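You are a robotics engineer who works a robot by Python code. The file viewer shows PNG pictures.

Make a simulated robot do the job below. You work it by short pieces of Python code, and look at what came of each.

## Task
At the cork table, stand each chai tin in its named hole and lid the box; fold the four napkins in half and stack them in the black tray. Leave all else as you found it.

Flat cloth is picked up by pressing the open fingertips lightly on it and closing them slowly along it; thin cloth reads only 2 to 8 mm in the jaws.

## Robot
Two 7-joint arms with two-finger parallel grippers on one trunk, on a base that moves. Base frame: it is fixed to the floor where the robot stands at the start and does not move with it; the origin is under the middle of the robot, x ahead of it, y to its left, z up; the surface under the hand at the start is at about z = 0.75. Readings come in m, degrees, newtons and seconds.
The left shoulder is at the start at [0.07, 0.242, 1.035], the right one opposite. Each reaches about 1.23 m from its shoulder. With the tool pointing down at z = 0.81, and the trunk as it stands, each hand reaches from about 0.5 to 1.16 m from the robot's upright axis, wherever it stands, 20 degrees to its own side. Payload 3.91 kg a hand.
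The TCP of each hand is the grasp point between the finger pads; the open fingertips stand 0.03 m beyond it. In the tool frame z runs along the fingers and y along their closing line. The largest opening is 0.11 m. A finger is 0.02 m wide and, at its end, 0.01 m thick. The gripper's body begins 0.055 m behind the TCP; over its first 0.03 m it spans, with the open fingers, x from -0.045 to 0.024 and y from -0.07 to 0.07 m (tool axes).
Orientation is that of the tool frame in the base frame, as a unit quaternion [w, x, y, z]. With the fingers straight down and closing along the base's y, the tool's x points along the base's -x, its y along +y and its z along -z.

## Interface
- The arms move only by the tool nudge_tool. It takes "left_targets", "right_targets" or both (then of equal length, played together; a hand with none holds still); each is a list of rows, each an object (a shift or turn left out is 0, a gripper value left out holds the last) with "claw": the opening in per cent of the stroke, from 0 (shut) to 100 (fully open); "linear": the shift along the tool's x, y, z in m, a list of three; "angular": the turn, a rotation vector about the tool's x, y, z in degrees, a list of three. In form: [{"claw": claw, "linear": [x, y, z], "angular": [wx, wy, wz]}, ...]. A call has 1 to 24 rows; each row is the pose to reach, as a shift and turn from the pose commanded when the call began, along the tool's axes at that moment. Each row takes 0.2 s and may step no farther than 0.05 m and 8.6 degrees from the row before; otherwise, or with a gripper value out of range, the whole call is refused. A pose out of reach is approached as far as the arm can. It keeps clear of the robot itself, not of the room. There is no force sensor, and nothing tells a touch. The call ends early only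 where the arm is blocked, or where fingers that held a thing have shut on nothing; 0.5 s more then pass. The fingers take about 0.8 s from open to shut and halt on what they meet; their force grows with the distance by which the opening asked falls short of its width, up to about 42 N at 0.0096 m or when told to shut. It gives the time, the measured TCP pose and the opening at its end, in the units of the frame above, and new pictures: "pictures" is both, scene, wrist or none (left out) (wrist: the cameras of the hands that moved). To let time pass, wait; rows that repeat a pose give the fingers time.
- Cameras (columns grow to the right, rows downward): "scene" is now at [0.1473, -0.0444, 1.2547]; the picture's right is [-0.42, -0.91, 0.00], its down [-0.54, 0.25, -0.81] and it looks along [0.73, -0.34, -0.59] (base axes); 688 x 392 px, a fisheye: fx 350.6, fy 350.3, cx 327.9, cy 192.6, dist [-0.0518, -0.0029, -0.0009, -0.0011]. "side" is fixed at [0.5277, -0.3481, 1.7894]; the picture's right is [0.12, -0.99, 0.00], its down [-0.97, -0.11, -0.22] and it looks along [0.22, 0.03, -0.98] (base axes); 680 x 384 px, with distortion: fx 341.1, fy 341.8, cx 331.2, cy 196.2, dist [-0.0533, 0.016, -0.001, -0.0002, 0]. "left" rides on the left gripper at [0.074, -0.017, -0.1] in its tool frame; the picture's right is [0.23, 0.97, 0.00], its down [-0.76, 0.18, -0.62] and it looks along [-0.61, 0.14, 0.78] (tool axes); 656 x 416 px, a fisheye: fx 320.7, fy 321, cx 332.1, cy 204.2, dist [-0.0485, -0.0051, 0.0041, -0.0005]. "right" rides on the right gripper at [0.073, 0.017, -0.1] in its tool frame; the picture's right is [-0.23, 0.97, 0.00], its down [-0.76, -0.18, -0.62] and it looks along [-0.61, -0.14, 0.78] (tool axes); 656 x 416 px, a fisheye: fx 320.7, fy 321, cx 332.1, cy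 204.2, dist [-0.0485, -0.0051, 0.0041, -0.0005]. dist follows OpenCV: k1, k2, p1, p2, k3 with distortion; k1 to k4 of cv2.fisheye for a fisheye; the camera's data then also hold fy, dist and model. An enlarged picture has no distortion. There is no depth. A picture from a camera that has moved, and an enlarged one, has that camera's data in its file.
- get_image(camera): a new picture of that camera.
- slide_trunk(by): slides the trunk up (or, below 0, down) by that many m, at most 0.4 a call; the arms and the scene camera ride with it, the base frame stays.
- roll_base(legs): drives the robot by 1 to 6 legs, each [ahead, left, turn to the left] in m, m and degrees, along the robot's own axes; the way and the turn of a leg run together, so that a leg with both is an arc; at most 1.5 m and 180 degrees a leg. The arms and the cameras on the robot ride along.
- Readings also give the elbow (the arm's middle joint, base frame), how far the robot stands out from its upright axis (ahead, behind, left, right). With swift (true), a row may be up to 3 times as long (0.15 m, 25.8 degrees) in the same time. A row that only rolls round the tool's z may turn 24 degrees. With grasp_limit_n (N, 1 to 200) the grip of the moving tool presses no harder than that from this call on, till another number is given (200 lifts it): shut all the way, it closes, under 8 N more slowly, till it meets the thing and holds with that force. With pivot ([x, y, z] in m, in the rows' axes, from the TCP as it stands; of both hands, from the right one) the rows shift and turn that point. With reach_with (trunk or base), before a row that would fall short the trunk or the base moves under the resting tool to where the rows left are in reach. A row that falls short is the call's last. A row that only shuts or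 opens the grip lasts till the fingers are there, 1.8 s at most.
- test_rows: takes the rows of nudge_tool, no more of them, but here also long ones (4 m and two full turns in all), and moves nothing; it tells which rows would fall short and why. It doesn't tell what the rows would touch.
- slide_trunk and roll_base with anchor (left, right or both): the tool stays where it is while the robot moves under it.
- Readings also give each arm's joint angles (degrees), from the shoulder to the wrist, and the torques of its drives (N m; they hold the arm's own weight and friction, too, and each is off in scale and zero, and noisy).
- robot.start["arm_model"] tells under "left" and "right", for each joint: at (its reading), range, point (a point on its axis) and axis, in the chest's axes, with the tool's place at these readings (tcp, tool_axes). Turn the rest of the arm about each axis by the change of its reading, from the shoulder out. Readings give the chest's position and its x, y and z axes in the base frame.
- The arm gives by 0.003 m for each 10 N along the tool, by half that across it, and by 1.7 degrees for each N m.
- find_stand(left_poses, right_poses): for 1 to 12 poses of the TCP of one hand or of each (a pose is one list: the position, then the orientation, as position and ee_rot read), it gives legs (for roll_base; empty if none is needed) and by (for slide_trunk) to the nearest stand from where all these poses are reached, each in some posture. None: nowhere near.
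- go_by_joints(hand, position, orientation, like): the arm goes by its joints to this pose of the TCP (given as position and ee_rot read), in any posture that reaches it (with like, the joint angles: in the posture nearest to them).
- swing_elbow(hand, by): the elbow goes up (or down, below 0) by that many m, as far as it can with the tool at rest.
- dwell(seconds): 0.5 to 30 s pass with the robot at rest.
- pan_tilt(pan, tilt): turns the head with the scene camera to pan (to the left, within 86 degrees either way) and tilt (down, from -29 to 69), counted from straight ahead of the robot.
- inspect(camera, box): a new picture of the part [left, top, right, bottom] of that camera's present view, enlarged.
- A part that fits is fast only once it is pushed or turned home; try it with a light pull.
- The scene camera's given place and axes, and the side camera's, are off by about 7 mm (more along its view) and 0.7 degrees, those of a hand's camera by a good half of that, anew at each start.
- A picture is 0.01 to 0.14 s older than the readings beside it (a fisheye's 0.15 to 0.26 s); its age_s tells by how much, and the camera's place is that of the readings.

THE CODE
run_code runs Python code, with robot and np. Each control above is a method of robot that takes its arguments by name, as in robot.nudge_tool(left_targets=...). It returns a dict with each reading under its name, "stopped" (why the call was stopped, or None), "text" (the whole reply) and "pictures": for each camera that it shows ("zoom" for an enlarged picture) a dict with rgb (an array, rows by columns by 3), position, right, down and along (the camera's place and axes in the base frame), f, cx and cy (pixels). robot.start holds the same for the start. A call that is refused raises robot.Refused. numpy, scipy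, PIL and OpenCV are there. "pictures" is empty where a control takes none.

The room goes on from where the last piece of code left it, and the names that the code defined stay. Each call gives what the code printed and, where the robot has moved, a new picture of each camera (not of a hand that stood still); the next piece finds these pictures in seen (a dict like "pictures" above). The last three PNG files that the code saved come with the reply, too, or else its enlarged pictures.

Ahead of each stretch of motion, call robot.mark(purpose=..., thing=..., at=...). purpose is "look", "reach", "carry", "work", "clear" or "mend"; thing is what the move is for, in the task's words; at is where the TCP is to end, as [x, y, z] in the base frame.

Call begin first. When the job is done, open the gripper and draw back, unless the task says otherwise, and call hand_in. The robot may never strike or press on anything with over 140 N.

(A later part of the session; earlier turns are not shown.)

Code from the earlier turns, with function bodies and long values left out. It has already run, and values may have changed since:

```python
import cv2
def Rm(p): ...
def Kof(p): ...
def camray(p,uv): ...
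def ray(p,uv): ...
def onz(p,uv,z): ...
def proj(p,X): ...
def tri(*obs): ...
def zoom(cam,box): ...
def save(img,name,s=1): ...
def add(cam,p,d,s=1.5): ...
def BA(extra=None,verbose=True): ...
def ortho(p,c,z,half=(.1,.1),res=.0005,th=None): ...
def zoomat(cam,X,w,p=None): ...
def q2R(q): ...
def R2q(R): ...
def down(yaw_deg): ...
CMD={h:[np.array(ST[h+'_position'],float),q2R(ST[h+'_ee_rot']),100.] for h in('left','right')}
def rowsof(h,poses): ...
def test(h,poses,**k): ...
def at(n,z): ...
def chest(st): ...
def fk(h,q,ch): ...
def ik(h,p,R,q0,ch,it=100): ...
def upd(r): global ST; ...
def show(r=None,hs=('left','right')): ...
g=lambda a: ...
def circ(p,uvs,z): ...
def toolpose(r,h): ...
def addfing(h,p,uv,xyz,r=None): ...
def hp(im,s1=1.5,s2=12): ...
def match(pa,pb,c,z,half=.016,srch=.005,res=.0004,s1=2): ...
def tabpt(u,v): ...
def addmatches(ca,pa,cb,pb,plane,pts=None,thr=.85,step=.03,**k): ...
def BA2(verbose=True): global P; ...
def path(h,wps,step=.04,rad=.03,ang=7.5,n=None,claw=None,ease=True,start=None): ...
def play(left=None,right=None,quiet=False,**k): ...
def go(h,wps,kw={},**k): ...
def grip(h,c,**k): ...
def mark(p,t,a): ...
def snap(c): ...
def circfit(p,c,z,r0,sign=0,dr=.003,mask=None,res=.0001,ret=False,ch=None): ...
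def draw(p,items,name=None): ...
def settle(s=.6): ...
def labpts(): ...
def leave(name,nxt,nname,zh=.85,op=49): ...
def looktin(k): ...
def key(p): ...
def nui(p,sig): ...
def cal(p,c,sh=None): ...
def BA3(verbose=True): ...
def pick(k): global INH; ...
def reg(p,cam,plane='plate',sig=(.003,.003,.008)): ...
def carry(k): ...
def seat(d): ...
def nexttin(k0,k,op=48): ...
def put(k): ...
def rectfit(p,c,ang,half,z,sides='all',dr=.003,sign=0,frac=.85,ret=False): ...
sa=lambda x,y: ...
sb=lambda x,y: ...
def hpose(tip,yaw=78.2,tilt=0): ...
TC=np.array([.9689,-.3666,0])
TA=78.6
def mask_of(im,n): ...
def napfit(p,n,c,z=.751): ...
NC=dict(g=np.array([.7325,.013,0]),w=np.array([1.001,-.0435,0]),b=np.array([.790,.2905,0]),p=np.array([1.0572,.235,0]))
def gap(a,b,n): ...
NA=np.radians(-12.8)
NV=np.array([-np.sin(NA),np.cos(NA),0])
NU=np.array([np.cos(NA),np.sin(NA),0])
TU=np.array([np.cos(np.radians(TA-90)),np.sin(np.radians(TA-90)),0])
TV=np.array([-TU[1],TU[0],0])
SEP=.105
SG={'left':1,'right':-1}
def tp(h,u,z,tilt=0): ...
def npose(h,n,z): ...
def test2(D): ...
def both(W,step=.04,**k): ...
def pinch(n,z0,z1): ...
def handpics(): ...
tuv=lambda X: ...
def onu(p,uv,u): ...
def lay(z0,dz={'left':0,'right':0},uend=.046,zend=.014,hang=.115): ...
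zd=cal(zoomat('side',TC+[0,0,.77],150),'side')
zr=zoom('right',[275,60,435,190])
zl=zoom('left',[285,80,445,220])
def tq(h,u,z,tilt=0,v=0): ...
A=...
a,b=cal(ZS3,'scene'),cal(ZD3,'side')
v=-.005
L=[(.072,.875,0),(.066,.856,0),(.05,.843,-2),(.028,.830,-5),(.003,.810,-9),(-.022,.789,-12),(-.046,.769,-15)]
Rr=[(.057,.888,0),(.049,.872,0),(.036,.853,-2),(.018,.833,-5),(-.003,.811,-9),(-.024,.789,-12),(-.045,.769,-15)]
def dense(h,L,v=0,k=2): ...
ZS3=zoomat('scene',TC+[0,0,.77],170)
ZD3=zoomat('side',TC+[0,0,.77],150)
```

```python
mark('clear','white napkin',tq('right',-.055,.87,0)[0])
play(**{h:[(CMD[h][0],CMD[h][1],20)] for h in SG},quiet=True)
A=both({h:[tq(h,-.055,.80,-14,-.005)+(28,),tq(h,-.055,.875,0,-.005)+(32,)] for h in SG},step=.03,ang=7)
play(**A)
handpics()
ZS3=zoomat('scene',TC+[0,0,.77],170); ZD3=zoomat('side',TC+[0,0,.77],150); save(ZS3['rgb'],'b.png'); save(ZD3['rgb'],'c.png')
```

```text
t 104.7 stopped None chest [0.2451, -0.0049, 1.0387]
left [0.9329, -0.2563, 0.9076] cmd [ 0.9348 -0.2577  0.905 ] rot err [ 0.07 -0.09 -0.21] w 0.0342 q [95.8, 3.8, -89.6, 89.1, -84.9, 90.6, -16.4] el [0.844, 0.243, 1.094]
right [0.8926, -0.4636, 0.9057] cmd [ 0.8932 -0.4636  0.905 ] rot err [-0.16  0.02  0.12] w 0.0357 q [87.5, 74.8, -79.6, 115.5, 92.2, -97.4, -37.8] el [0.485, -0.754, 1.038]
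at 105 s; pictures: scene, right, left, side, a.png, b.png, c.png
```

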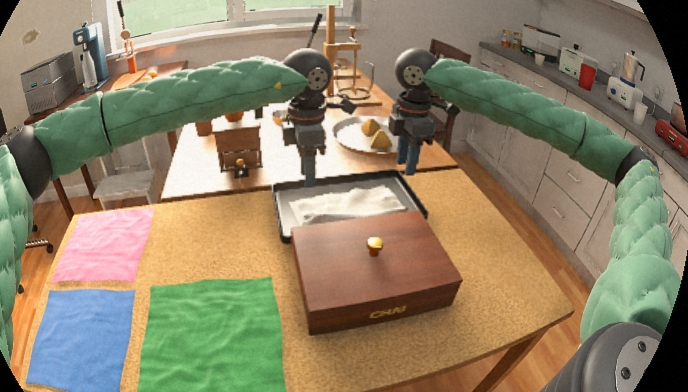

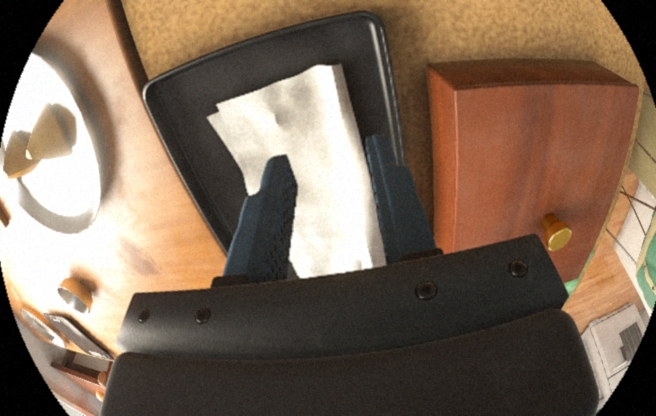

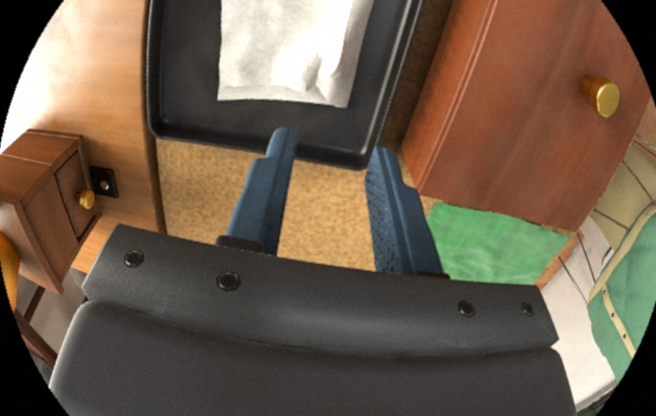

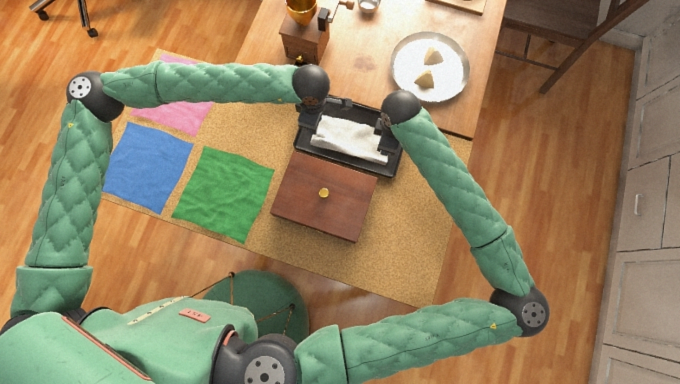

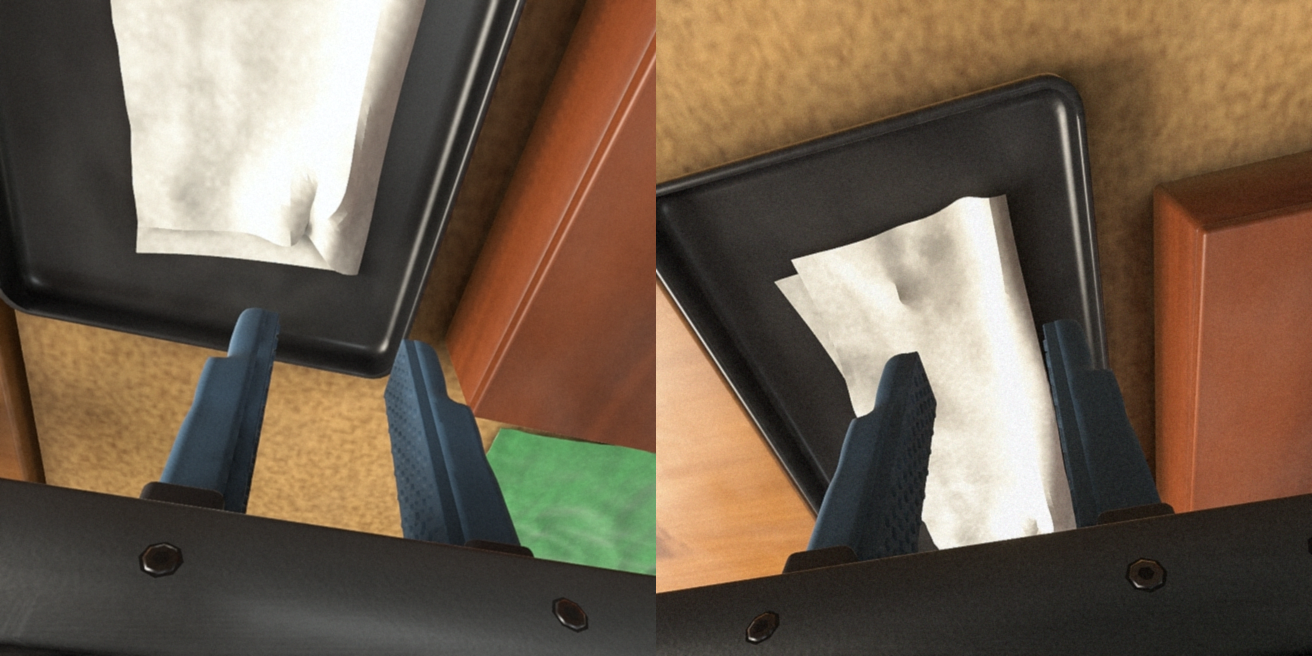

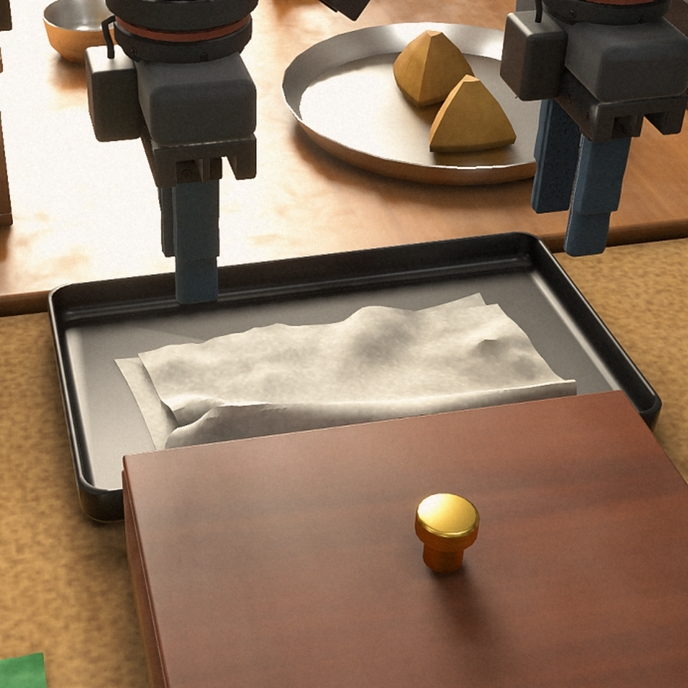

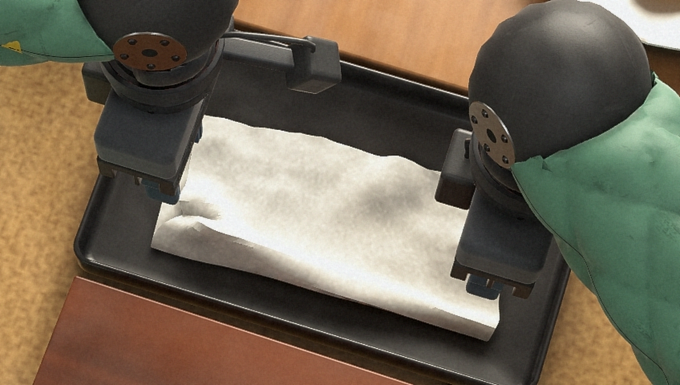

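```python
OP=38
def approach(n,zt=.875):
    A=both({h:[npose(h,n,zt)+(OP,),npose(h,n,.768)+(OP,)] for h in SG},rad=.045,step=.045,ang=7.5)
    for h in A: A[h]+=[npose(h,n,z)+(OP,) for z in(.757,.751,.747)]
    mark('reach',NN[n]+' napkin',npose('right',n,.747)[0])
    play(**A)
NN=dict(g='green',b='blue',p='pink',w='white')
approach('g')
ZD4=zoomat('side',TC+[0,0,.77],150); ZS4=zoomat('scene',TC+[0,0,.77],170)
def trayview(p,z=.762,name=None):
    im,bk=ortho(cal(p,'side'),TC,z,(.12,.19),.0005,th=np.radians(TA-90)); im=im.copy()
    for u in np.arange(-.1,.101,.02): cv2.putText(im,'%d'%round(u*1000),(2,int((.12-u)/.0005)+4),0,.35,(0,255,255),1)
    for v in np.arange(-.16,.161,.04): cv2.putText(im,'%d'%round(v*1000),(int((.19-v)/.0005)-10,12),0,.35,(0,255,255),1)
    if name: save(im,name)
    return im
trayview(ZD4,name='c.png'); handpics()
```

```text
t 108.1 stopped None chest [0.2437, 0.0005, 1.0401]
left [0.7546, 0.1181, 0.7812] cmd [0.7558 0.1154 0.777 ] rot err [-0.16  0.02  0.21] w 0.0401 q [87.5, 47.0, -96.4, 135.5, -97.5, 85.4, -13.8] el [0.699, 0.615, 1.02]
right [0.7086, -0.0882, 0.7808] cmd [ 0.7092 -0.0894  0.777 ] rot err [-0.25 -0.05 -0.11] w 0.0418 q [80.7, 43.7, -90.2, 139.8, 80.2, -91.1, 19.1] el [0.718, -0.588, 0.974]
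at 108 s; pictures: scene, right, left, side, c.png, a.png
```

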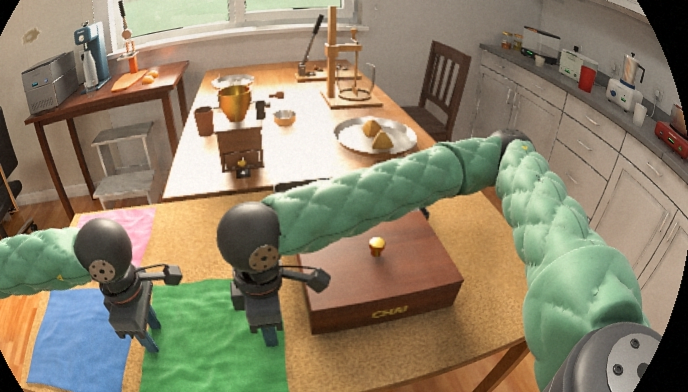

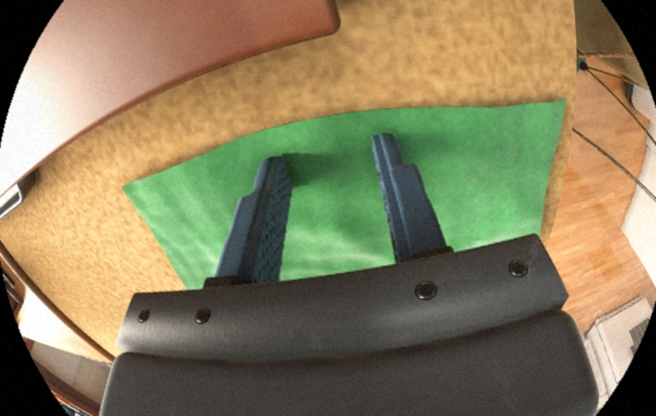

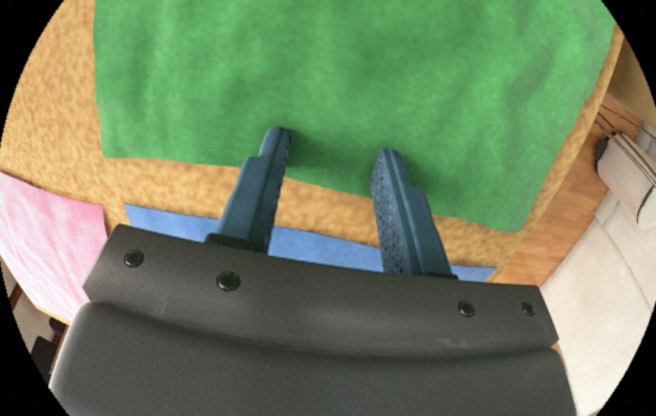

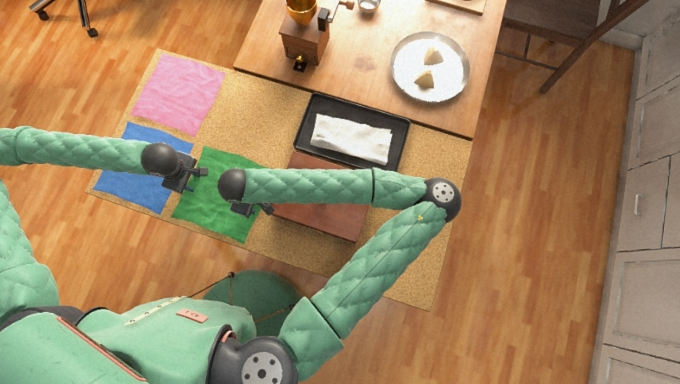

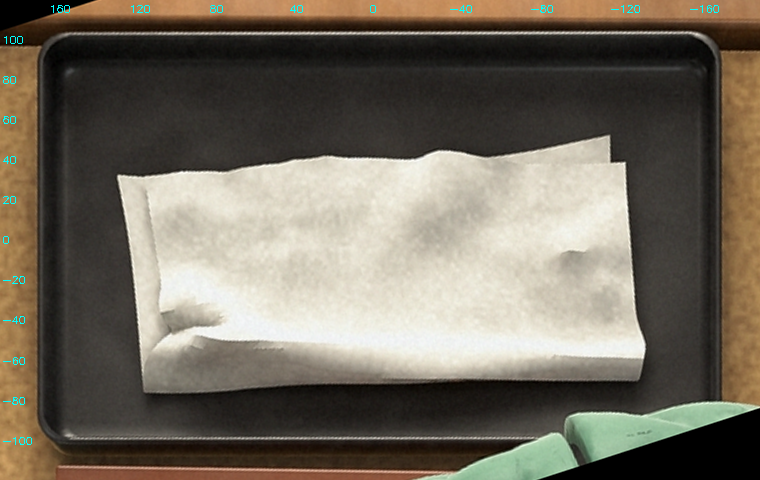

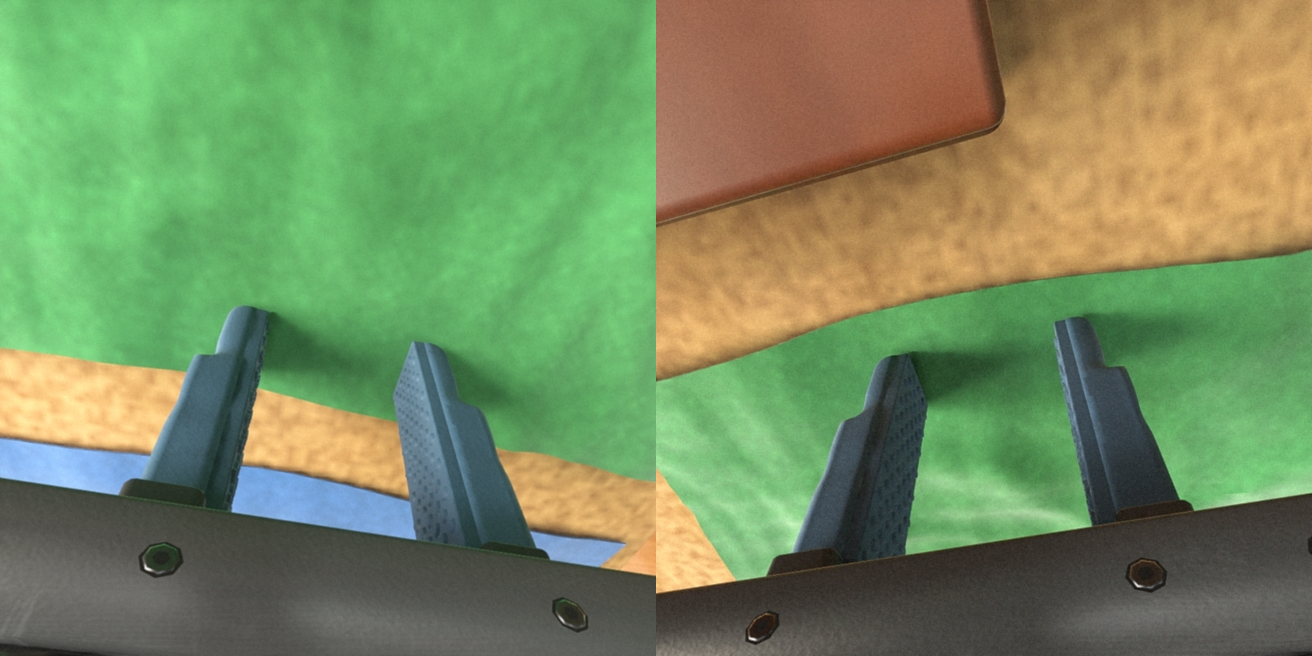

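```python
def pinch(n,z0=.747,z1=.7476,cs=(33,28,23,18,12,0)):
    zs=np.linspace(z0,z1,len(cs)+1)[1:]
    mark('work',NN[n]+' napkin',npose('right',n,.751)[0])
    return play(**{h:[npose(h,n,z)+(c,) for z,c in zip(zs,cs)]+[npose(h,n,z1)+(0,)] for h in SG})
def hemview(n,pre,post):
    out=[]
    for h in SG:
        c=NC[n]+SG[h]*.095*NV
        out+= [ortho(cal(p[h],h),c,.751,(.15,.05),.0005,th=NA)[0] for p in(pre,post)]
    im=np.hstack(out).copy()
    for u in np.arange(-.14,.141,.02):
        y=int((.15-u)/.0005); cv2.line(im,(0,y),(im.shape[1],y),(255,255,255),1) if abs(abs(u)-.12)<1e-6 or abs(u)<1e-6 else None; cv2.putText(im,'%d'%round(u*1000),(2,y+4),0,.4,(255,255,0),1)
    save(im,'c.png')
pre={h:snap(h) for h in SG}
pinch('g')
post={h:snap(h) for h in SG}
hemview('g',pre,post); handpics(); save(zoom('scene',[120,255,310,392])['rgb'],'b.png')
```

```text
t 110.0 stopped None chest [0.2435, 0.0004, 1.0395]
left [0.7548, 0.1178, 0.7812] cmd [0.7558 0.1154 0.7776] rot err [ 0.16 -0.02 -0.11] w 0.0 q [87.6, 46.9, -96.3, 135.5, -97.4, 85.6, -14.1] el [0.7, 0.614, 1.019]
right [0.7084, -0.0885, 0.7808] cmd [ 0.7092 -0.0894  0.7776] rot err [-0.07  0.09 -0.02] w 0.0021 q [80.7, 43.8, -90.1, 139.8, 80.3, -91.0, 18.9] el [0.718, -0.589, 0.973]
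at 110 s; pictures: scene, right, left, side, c.png, a.png, b.png
```

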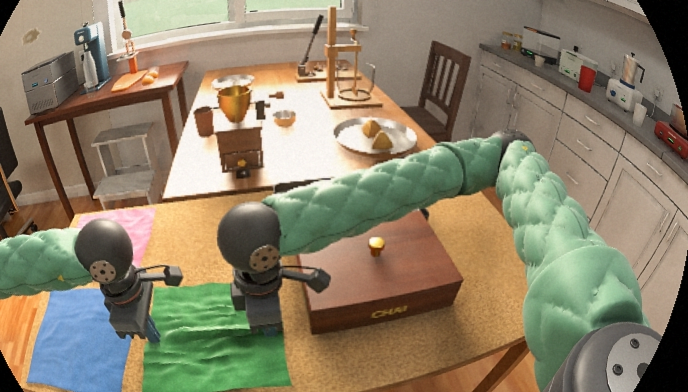

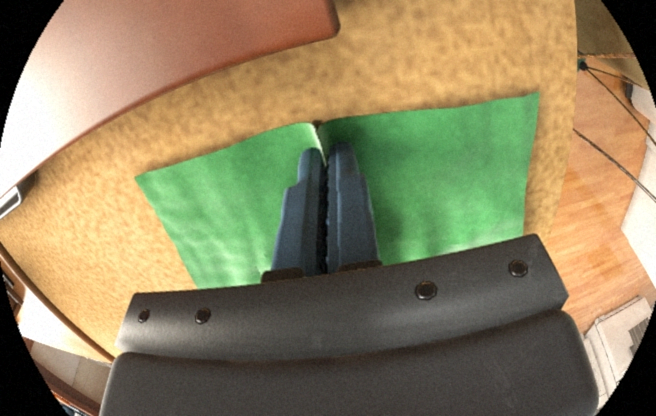

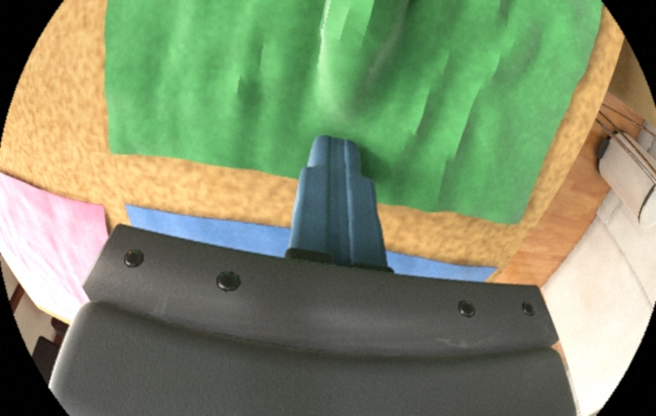

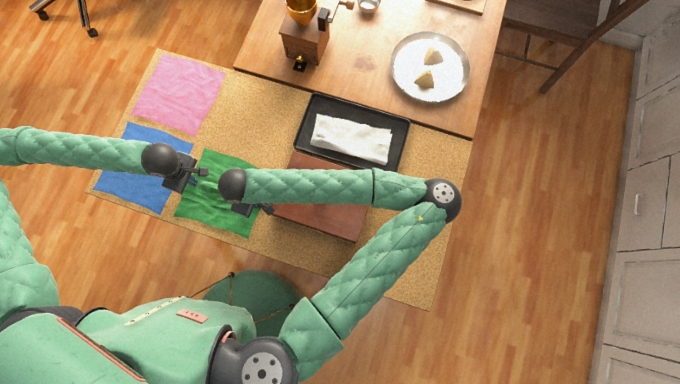

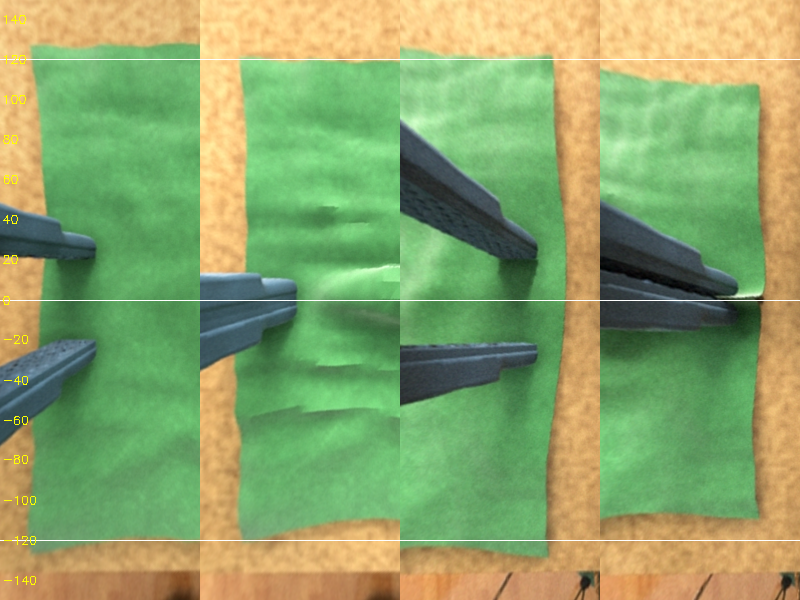

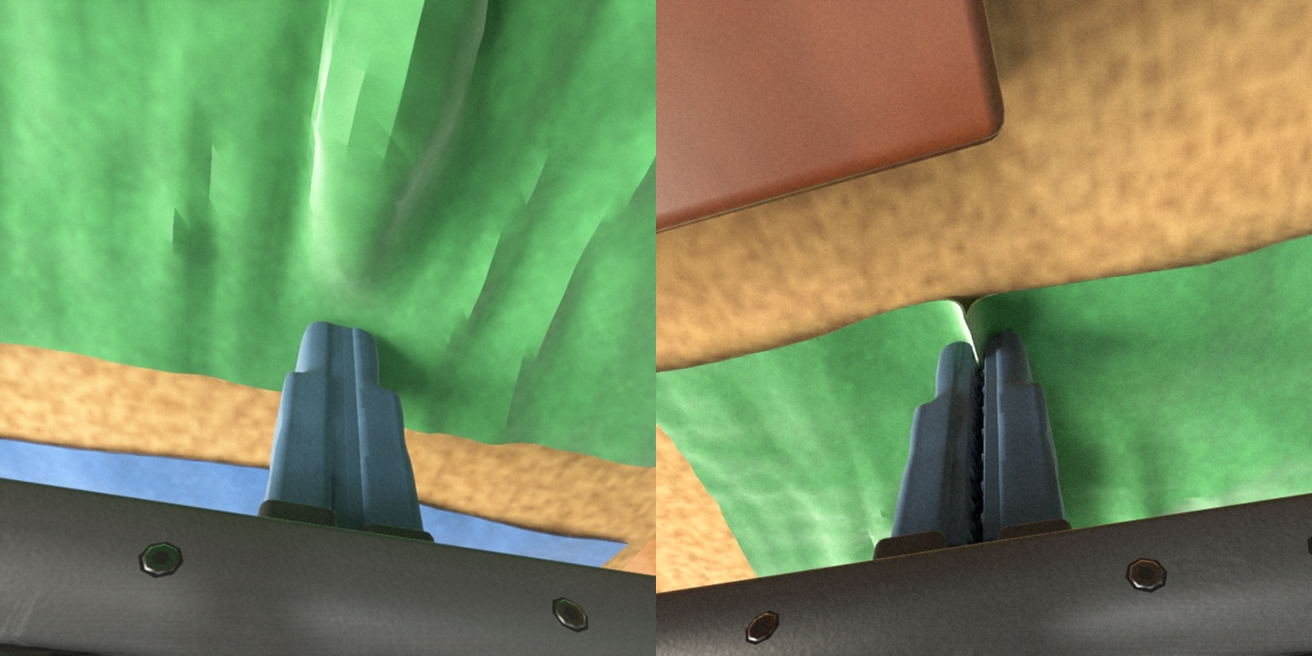

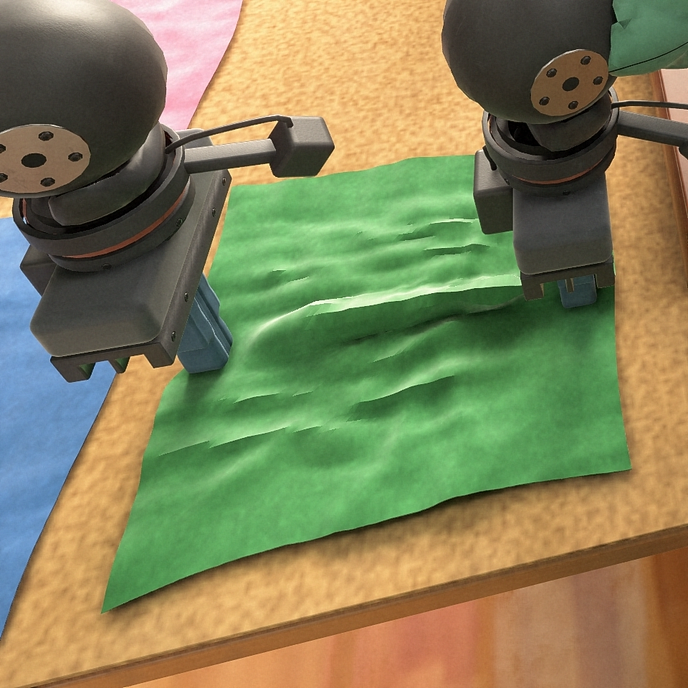

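```python
def np2(h,n,z,s=SEP,du=0): return hpose(NC[n]+SG[h]*s*NV+du*NU+[0,0,z],77.2)
mark('mend','green napkin',np2('left','g',.751,.099)[0])
play(left=[np2('left','g',z,s,.001)+(c,) for z,s,c in((.758,.105,0),(.767,.103,20),(.769,.10,44),(.766,.099,44),(.757,.099,44),(.751,.099,44),(.748,.099,44))])
save(zoom('left',[170,20,490,300])['rgb'],'a.png'); save(zoom('scene',[120,255,310,392])['rgb'],'b.png')
```

```text
t 111.7 stopped None chest [0.2438, 0.0006, 1.0366]
left [0.7544, 0.1123, 0.7813] cmd [0.7554 0.1093 0.778 ] rot err [ 0.    0.   -0.11] w 0.0489 q [88.3, 46.2, -96.7, 135.4, -96.9, 85.3, -13.5] el [0.705, 0.609, 1.021]
at 112 s; pictures: scene, left, side, a.png, b.png
```

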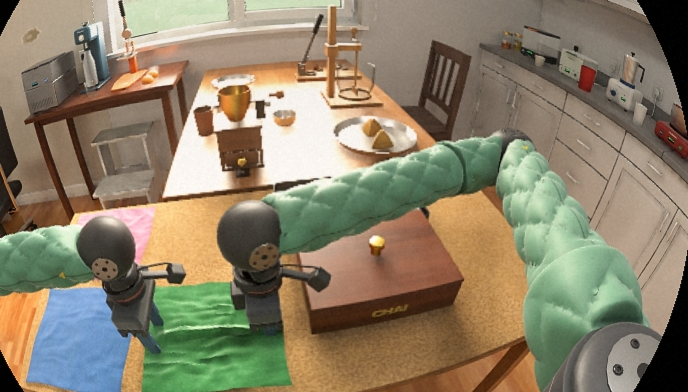

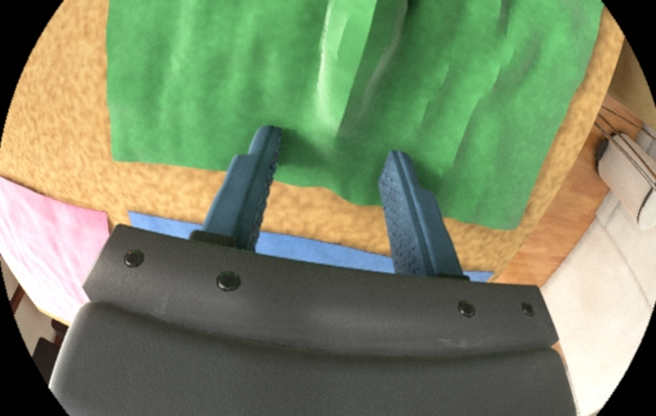

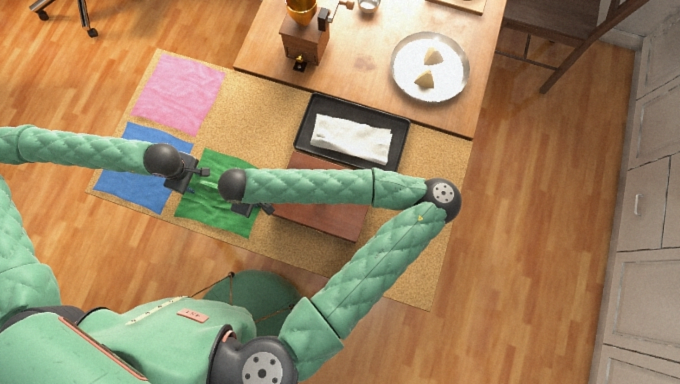

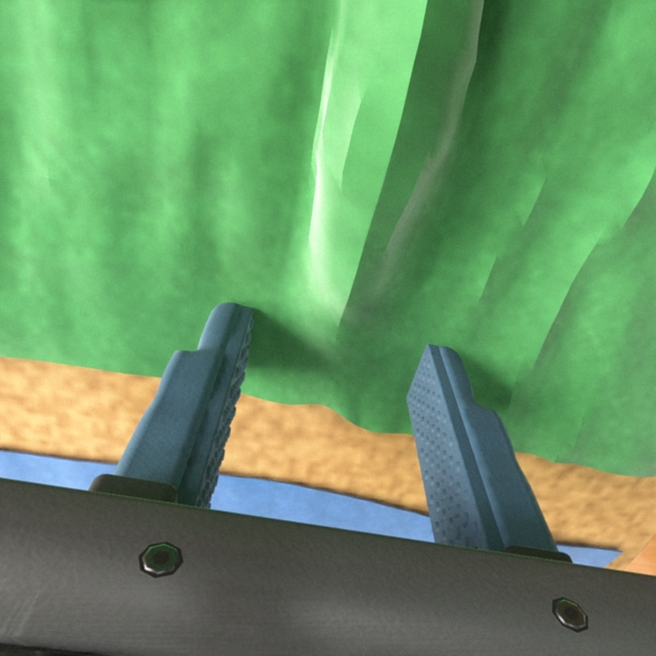

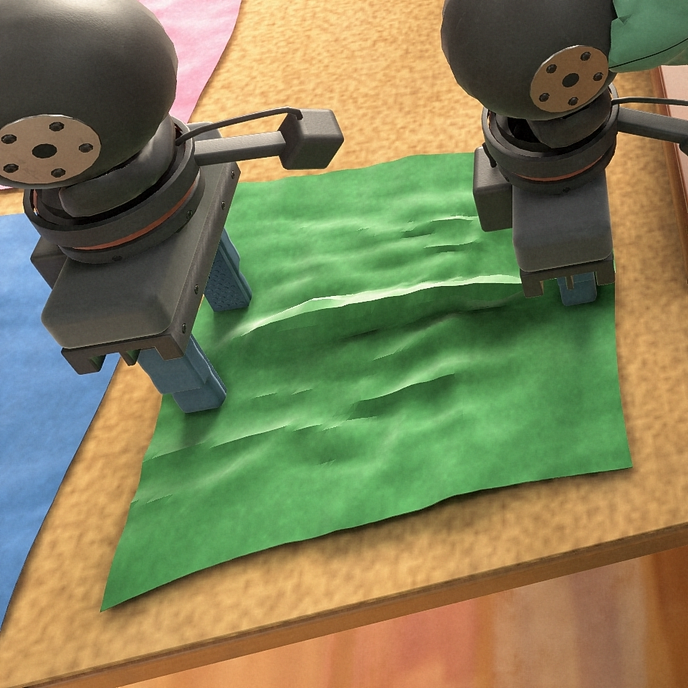

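```python
cs=(39,34,29,24,18,12,0,0); zs=np.linspace(.748,.7492,len(cs))
play(left=[np2('left','g',z,.099,.001)+(c,) for z,c in zip(zs,cs)])
post={h:snap(h) for h in SG}
hemview('g',pre,post); handpics(); save(zoom('scene',[120,255,310,392])['rgb'],'b.png')
```

```text
t 114.5 stopped None chest [0.2437, 0.0006, 1.0365]
left [0.754, 0.1117, 0.7813] cmd [0.7554 0.1093 0.7792] rot err [ 0.16 -0.02 -0.27] w 0.0021 q [88.3, 46.1, -96.7, 135.4, -97.0, 85.4, -13.4] el [0.705, 0.608, 1.021]
at 115 s; pictures: scene, left, side, c.png, a.png, b.png
```

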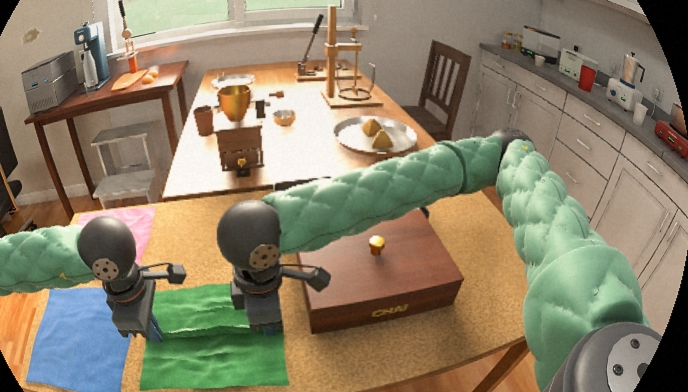

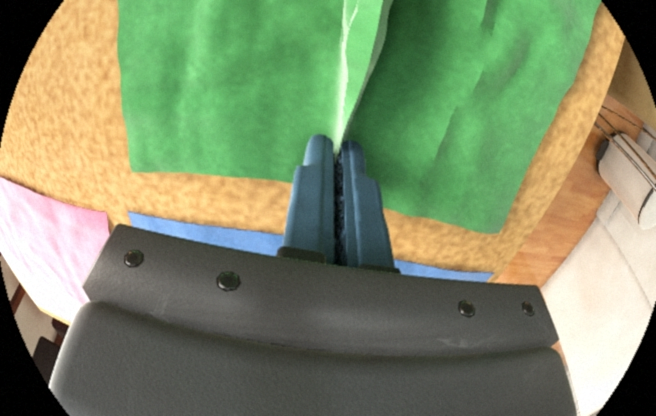

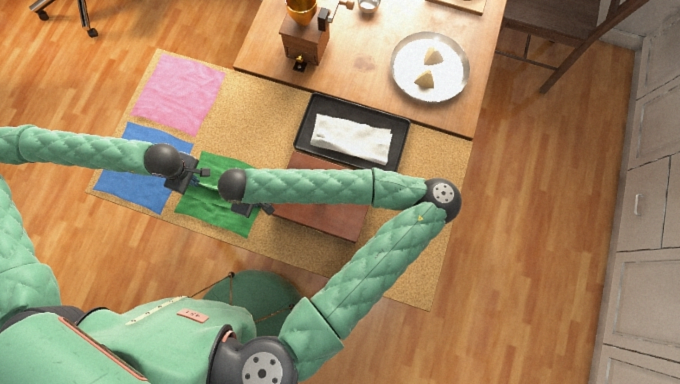

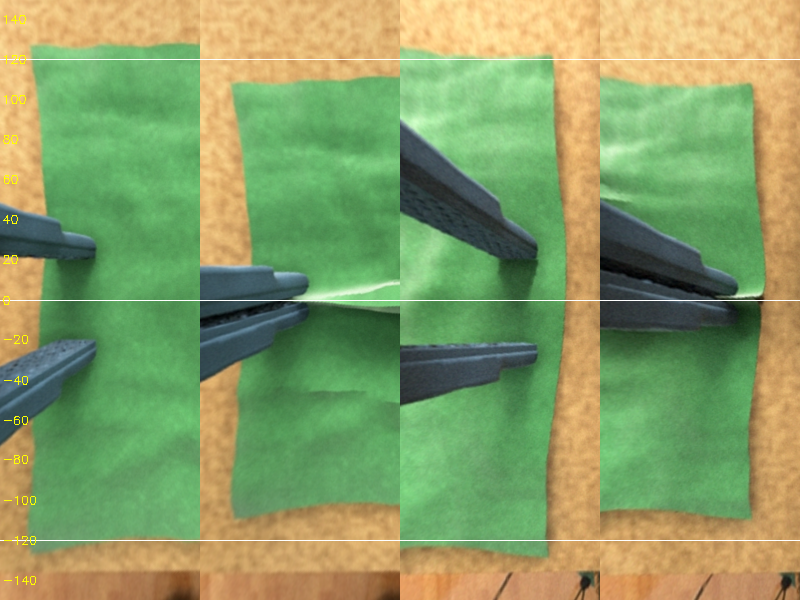

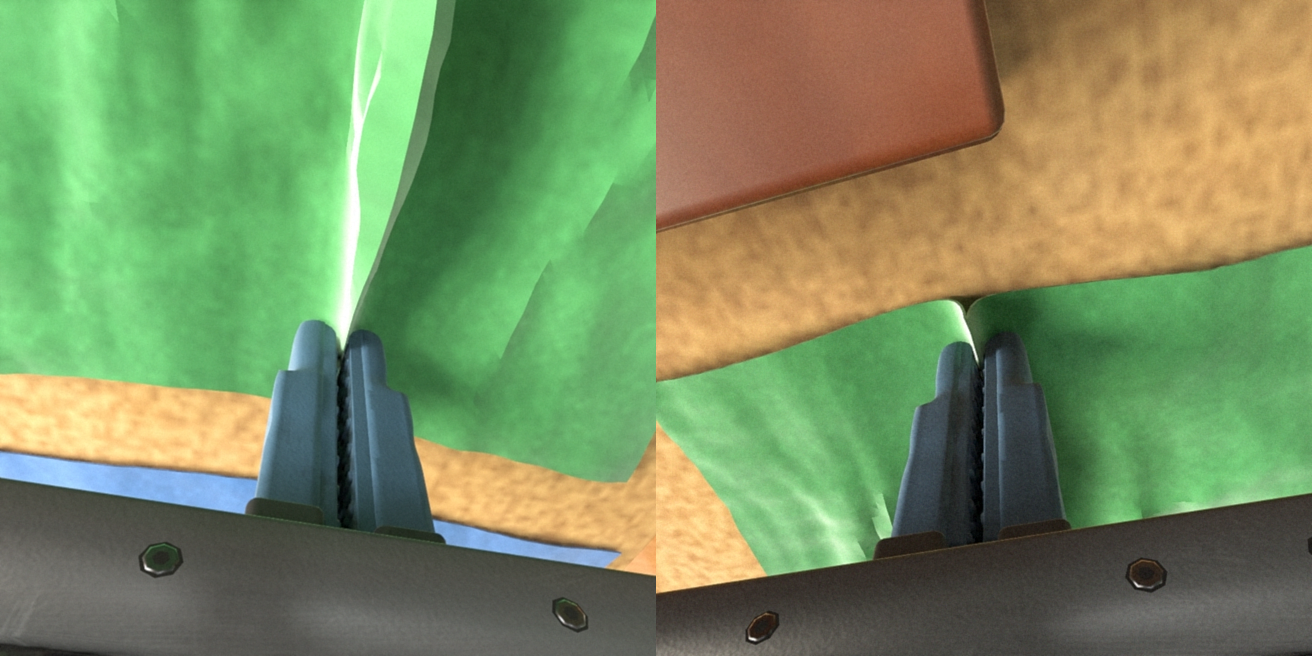

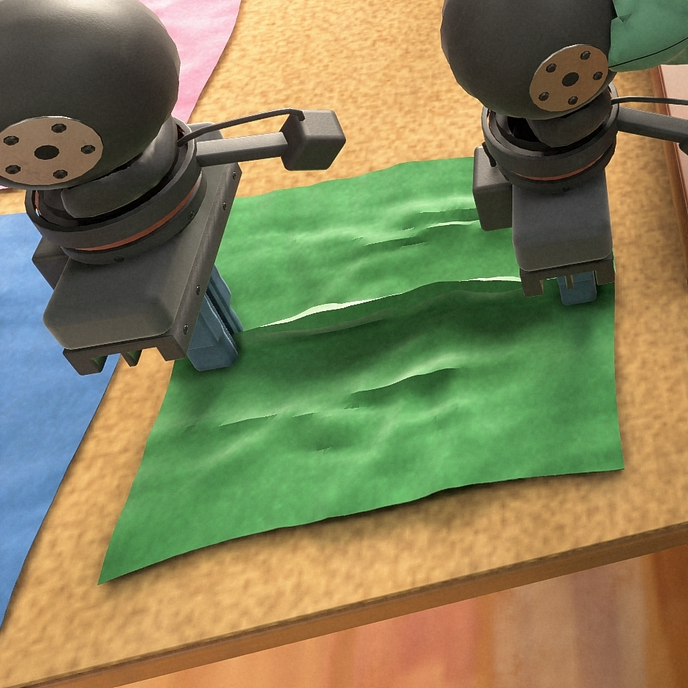

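```python
HALF=.1022
def tq2(h,u,v,z,tilt=0,yaw=None): 
    return hpose(TC+u*TU+(SG[h]*HALF+v)*TV+[0,0,z],TA if yaw is None else yaw,tilt)
V0=-.004
def lifted(h,z): p,R,_=CMD[h]; return (np.r_[p[:2],z+.03],R)
W={h:[lifted(h,.935),tq2(h,-.15,.2,.945),tq2(h,-.098,V0,.935),tq2(h,-.098,V0,.898)] for h in SG}
print(test2(W))
A=both(W,rad=.045,step=.033)
mark('work','green napkin',lifted('right',.89)[0]); play(**{h:A[h][:5] for h in A},quiet=True) if False else None
mark('carry','green napkin',tq2('right',.034,V0,.775,30)[0])
play(**A)
handpics()
ZS3=zoomat('scene',TC+[-.06,0,.82],180); ZD3=zoomat('side',TC+[-.03,0,.8],160); save(ZS3['rgb'],'b.png'); save(ZD3['rgb'],'c.png')
```

```text
every row is in reach
t 119.0 stopped None chest [0.2449, -0.0047, 1.0401]
left [0.8907, -0.2494, 0.9303] cmd [ 0.8922 -0.251   0.928 ] rot err [-0.19 -0.31 -0.05] w 0.0021 q [98.0, 5.1, -89.3, 95.0, -82.7, 90.2, -11.7] el [0.842, 0.255, 1.117]
right [0.8516, -0.4516, 0.9289] cmd [ 0.8518 -0.4513  0.928 ] rot err [ 0.16 -0.02  0.12] w 0.0021 q [86.6, 77.3, -76.0, 120.8, 94.4, -99.4, -34.8] el [0.462, -0.761, 1.041]
at 120 s; pictures: scene, right, left, side, a.png, b.png, c.png
```

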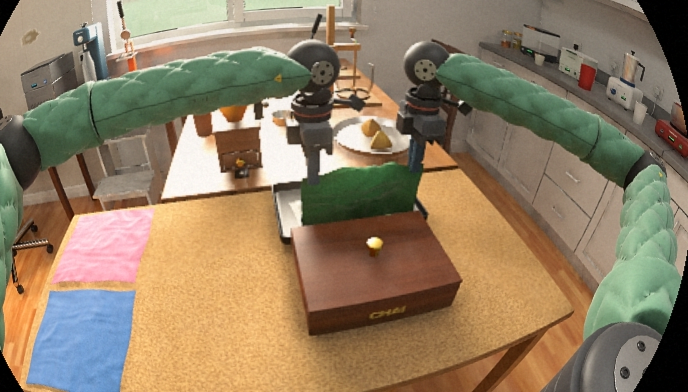

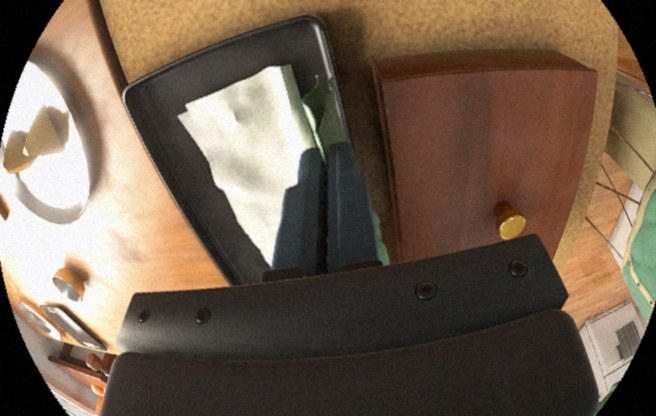

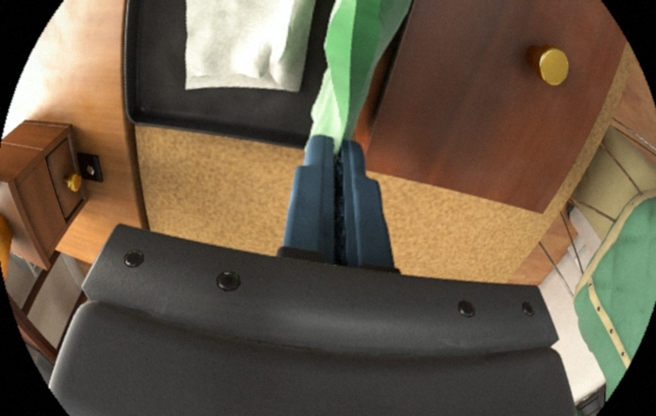

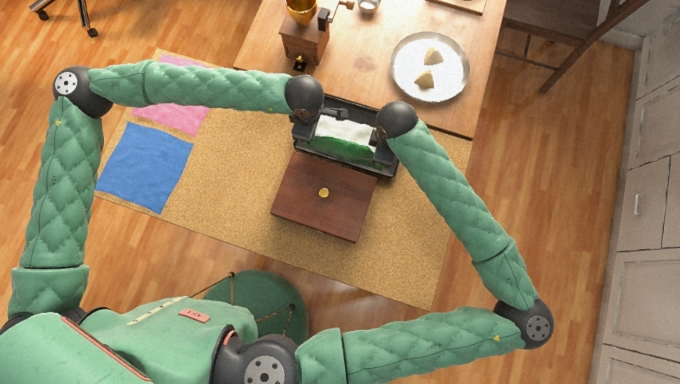

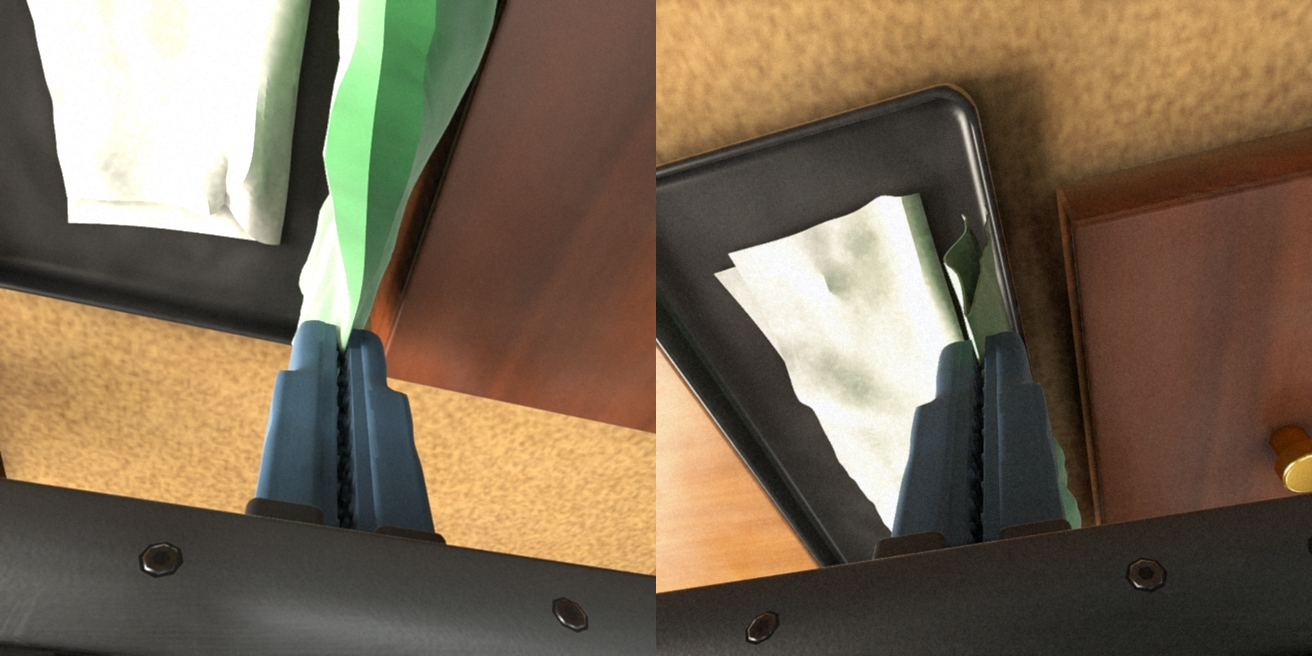

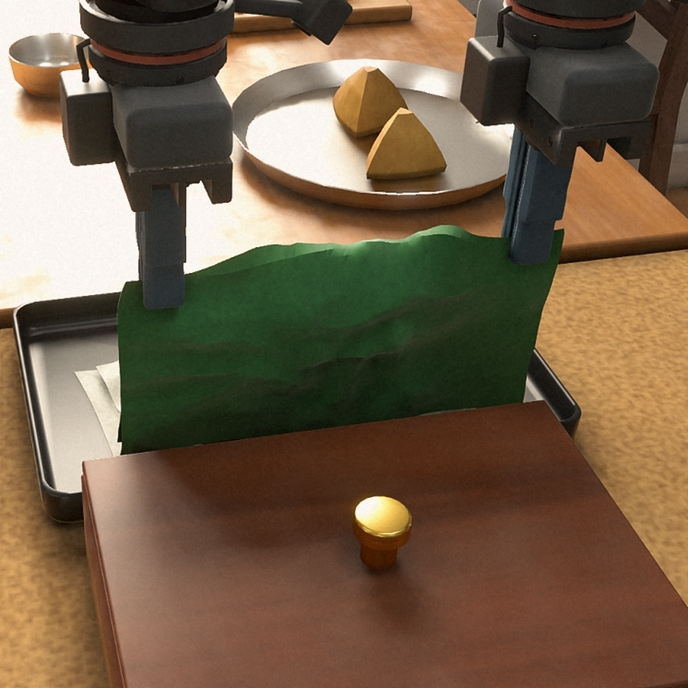

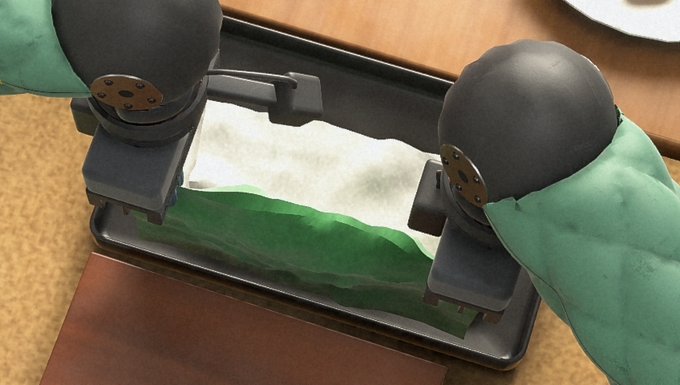

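```python
HALF=.1037
def dense2(h,L,v,k=2):
    a=np.array(L); t=np.arange(1/k,len(L)-1+1e-9,1/k); o=[]
    for s in t:
        u,z,tl=[np.interp(s,range(len(L)),a[:,j]) for j in range(3)]; o.append(tq2(h,u,v,z,tl)+(0,))
    return o
L=[(-.098,.898,0),(-.097,.877,0),(-.080,.862,3),(-.052,.850,9),(-.021,.827,16),(.008,.80,23),(.035,.776,29)]
play(**{h:dense2(h,L,V0) for h in SG})
handpics()
ZS3=zoomat('scene',TC+[0,0,.77],170); ZD3=zoomat('side',TC+[0,0,.77],150); save(ZS3['rgb'],'b.png'); _=trayview(ZD3,.766,'c.png')
```

```text
t 122.4 stopped None chest [0.2476, -0.0057, 1.0392]
left [1.0362, -0.2776, 0.8046] cmd [ 1.0372 -0.2788  0.8022] rot err [-0.37 -0.22  0.17] w 0.0021 q [86.8, -8.9, -91.5, 51.1, -70.2, 105.3, -38.9] el [0.833, 0.124, 1.009]
right [0.9958, -0.4822, 0.8023] cmd [ 0.9962 -0.4821  0.8022] rot err [-0.14 -0.24 -0.22] w 0.0019 q [81.8, 59.4, -84.4, 86.2, 104.0, -110.0, -48.5] el [0.612, -0.688, 1.0]
at 123 s; pictures: scene, right, left, side, a.png, b.png, c.png
```

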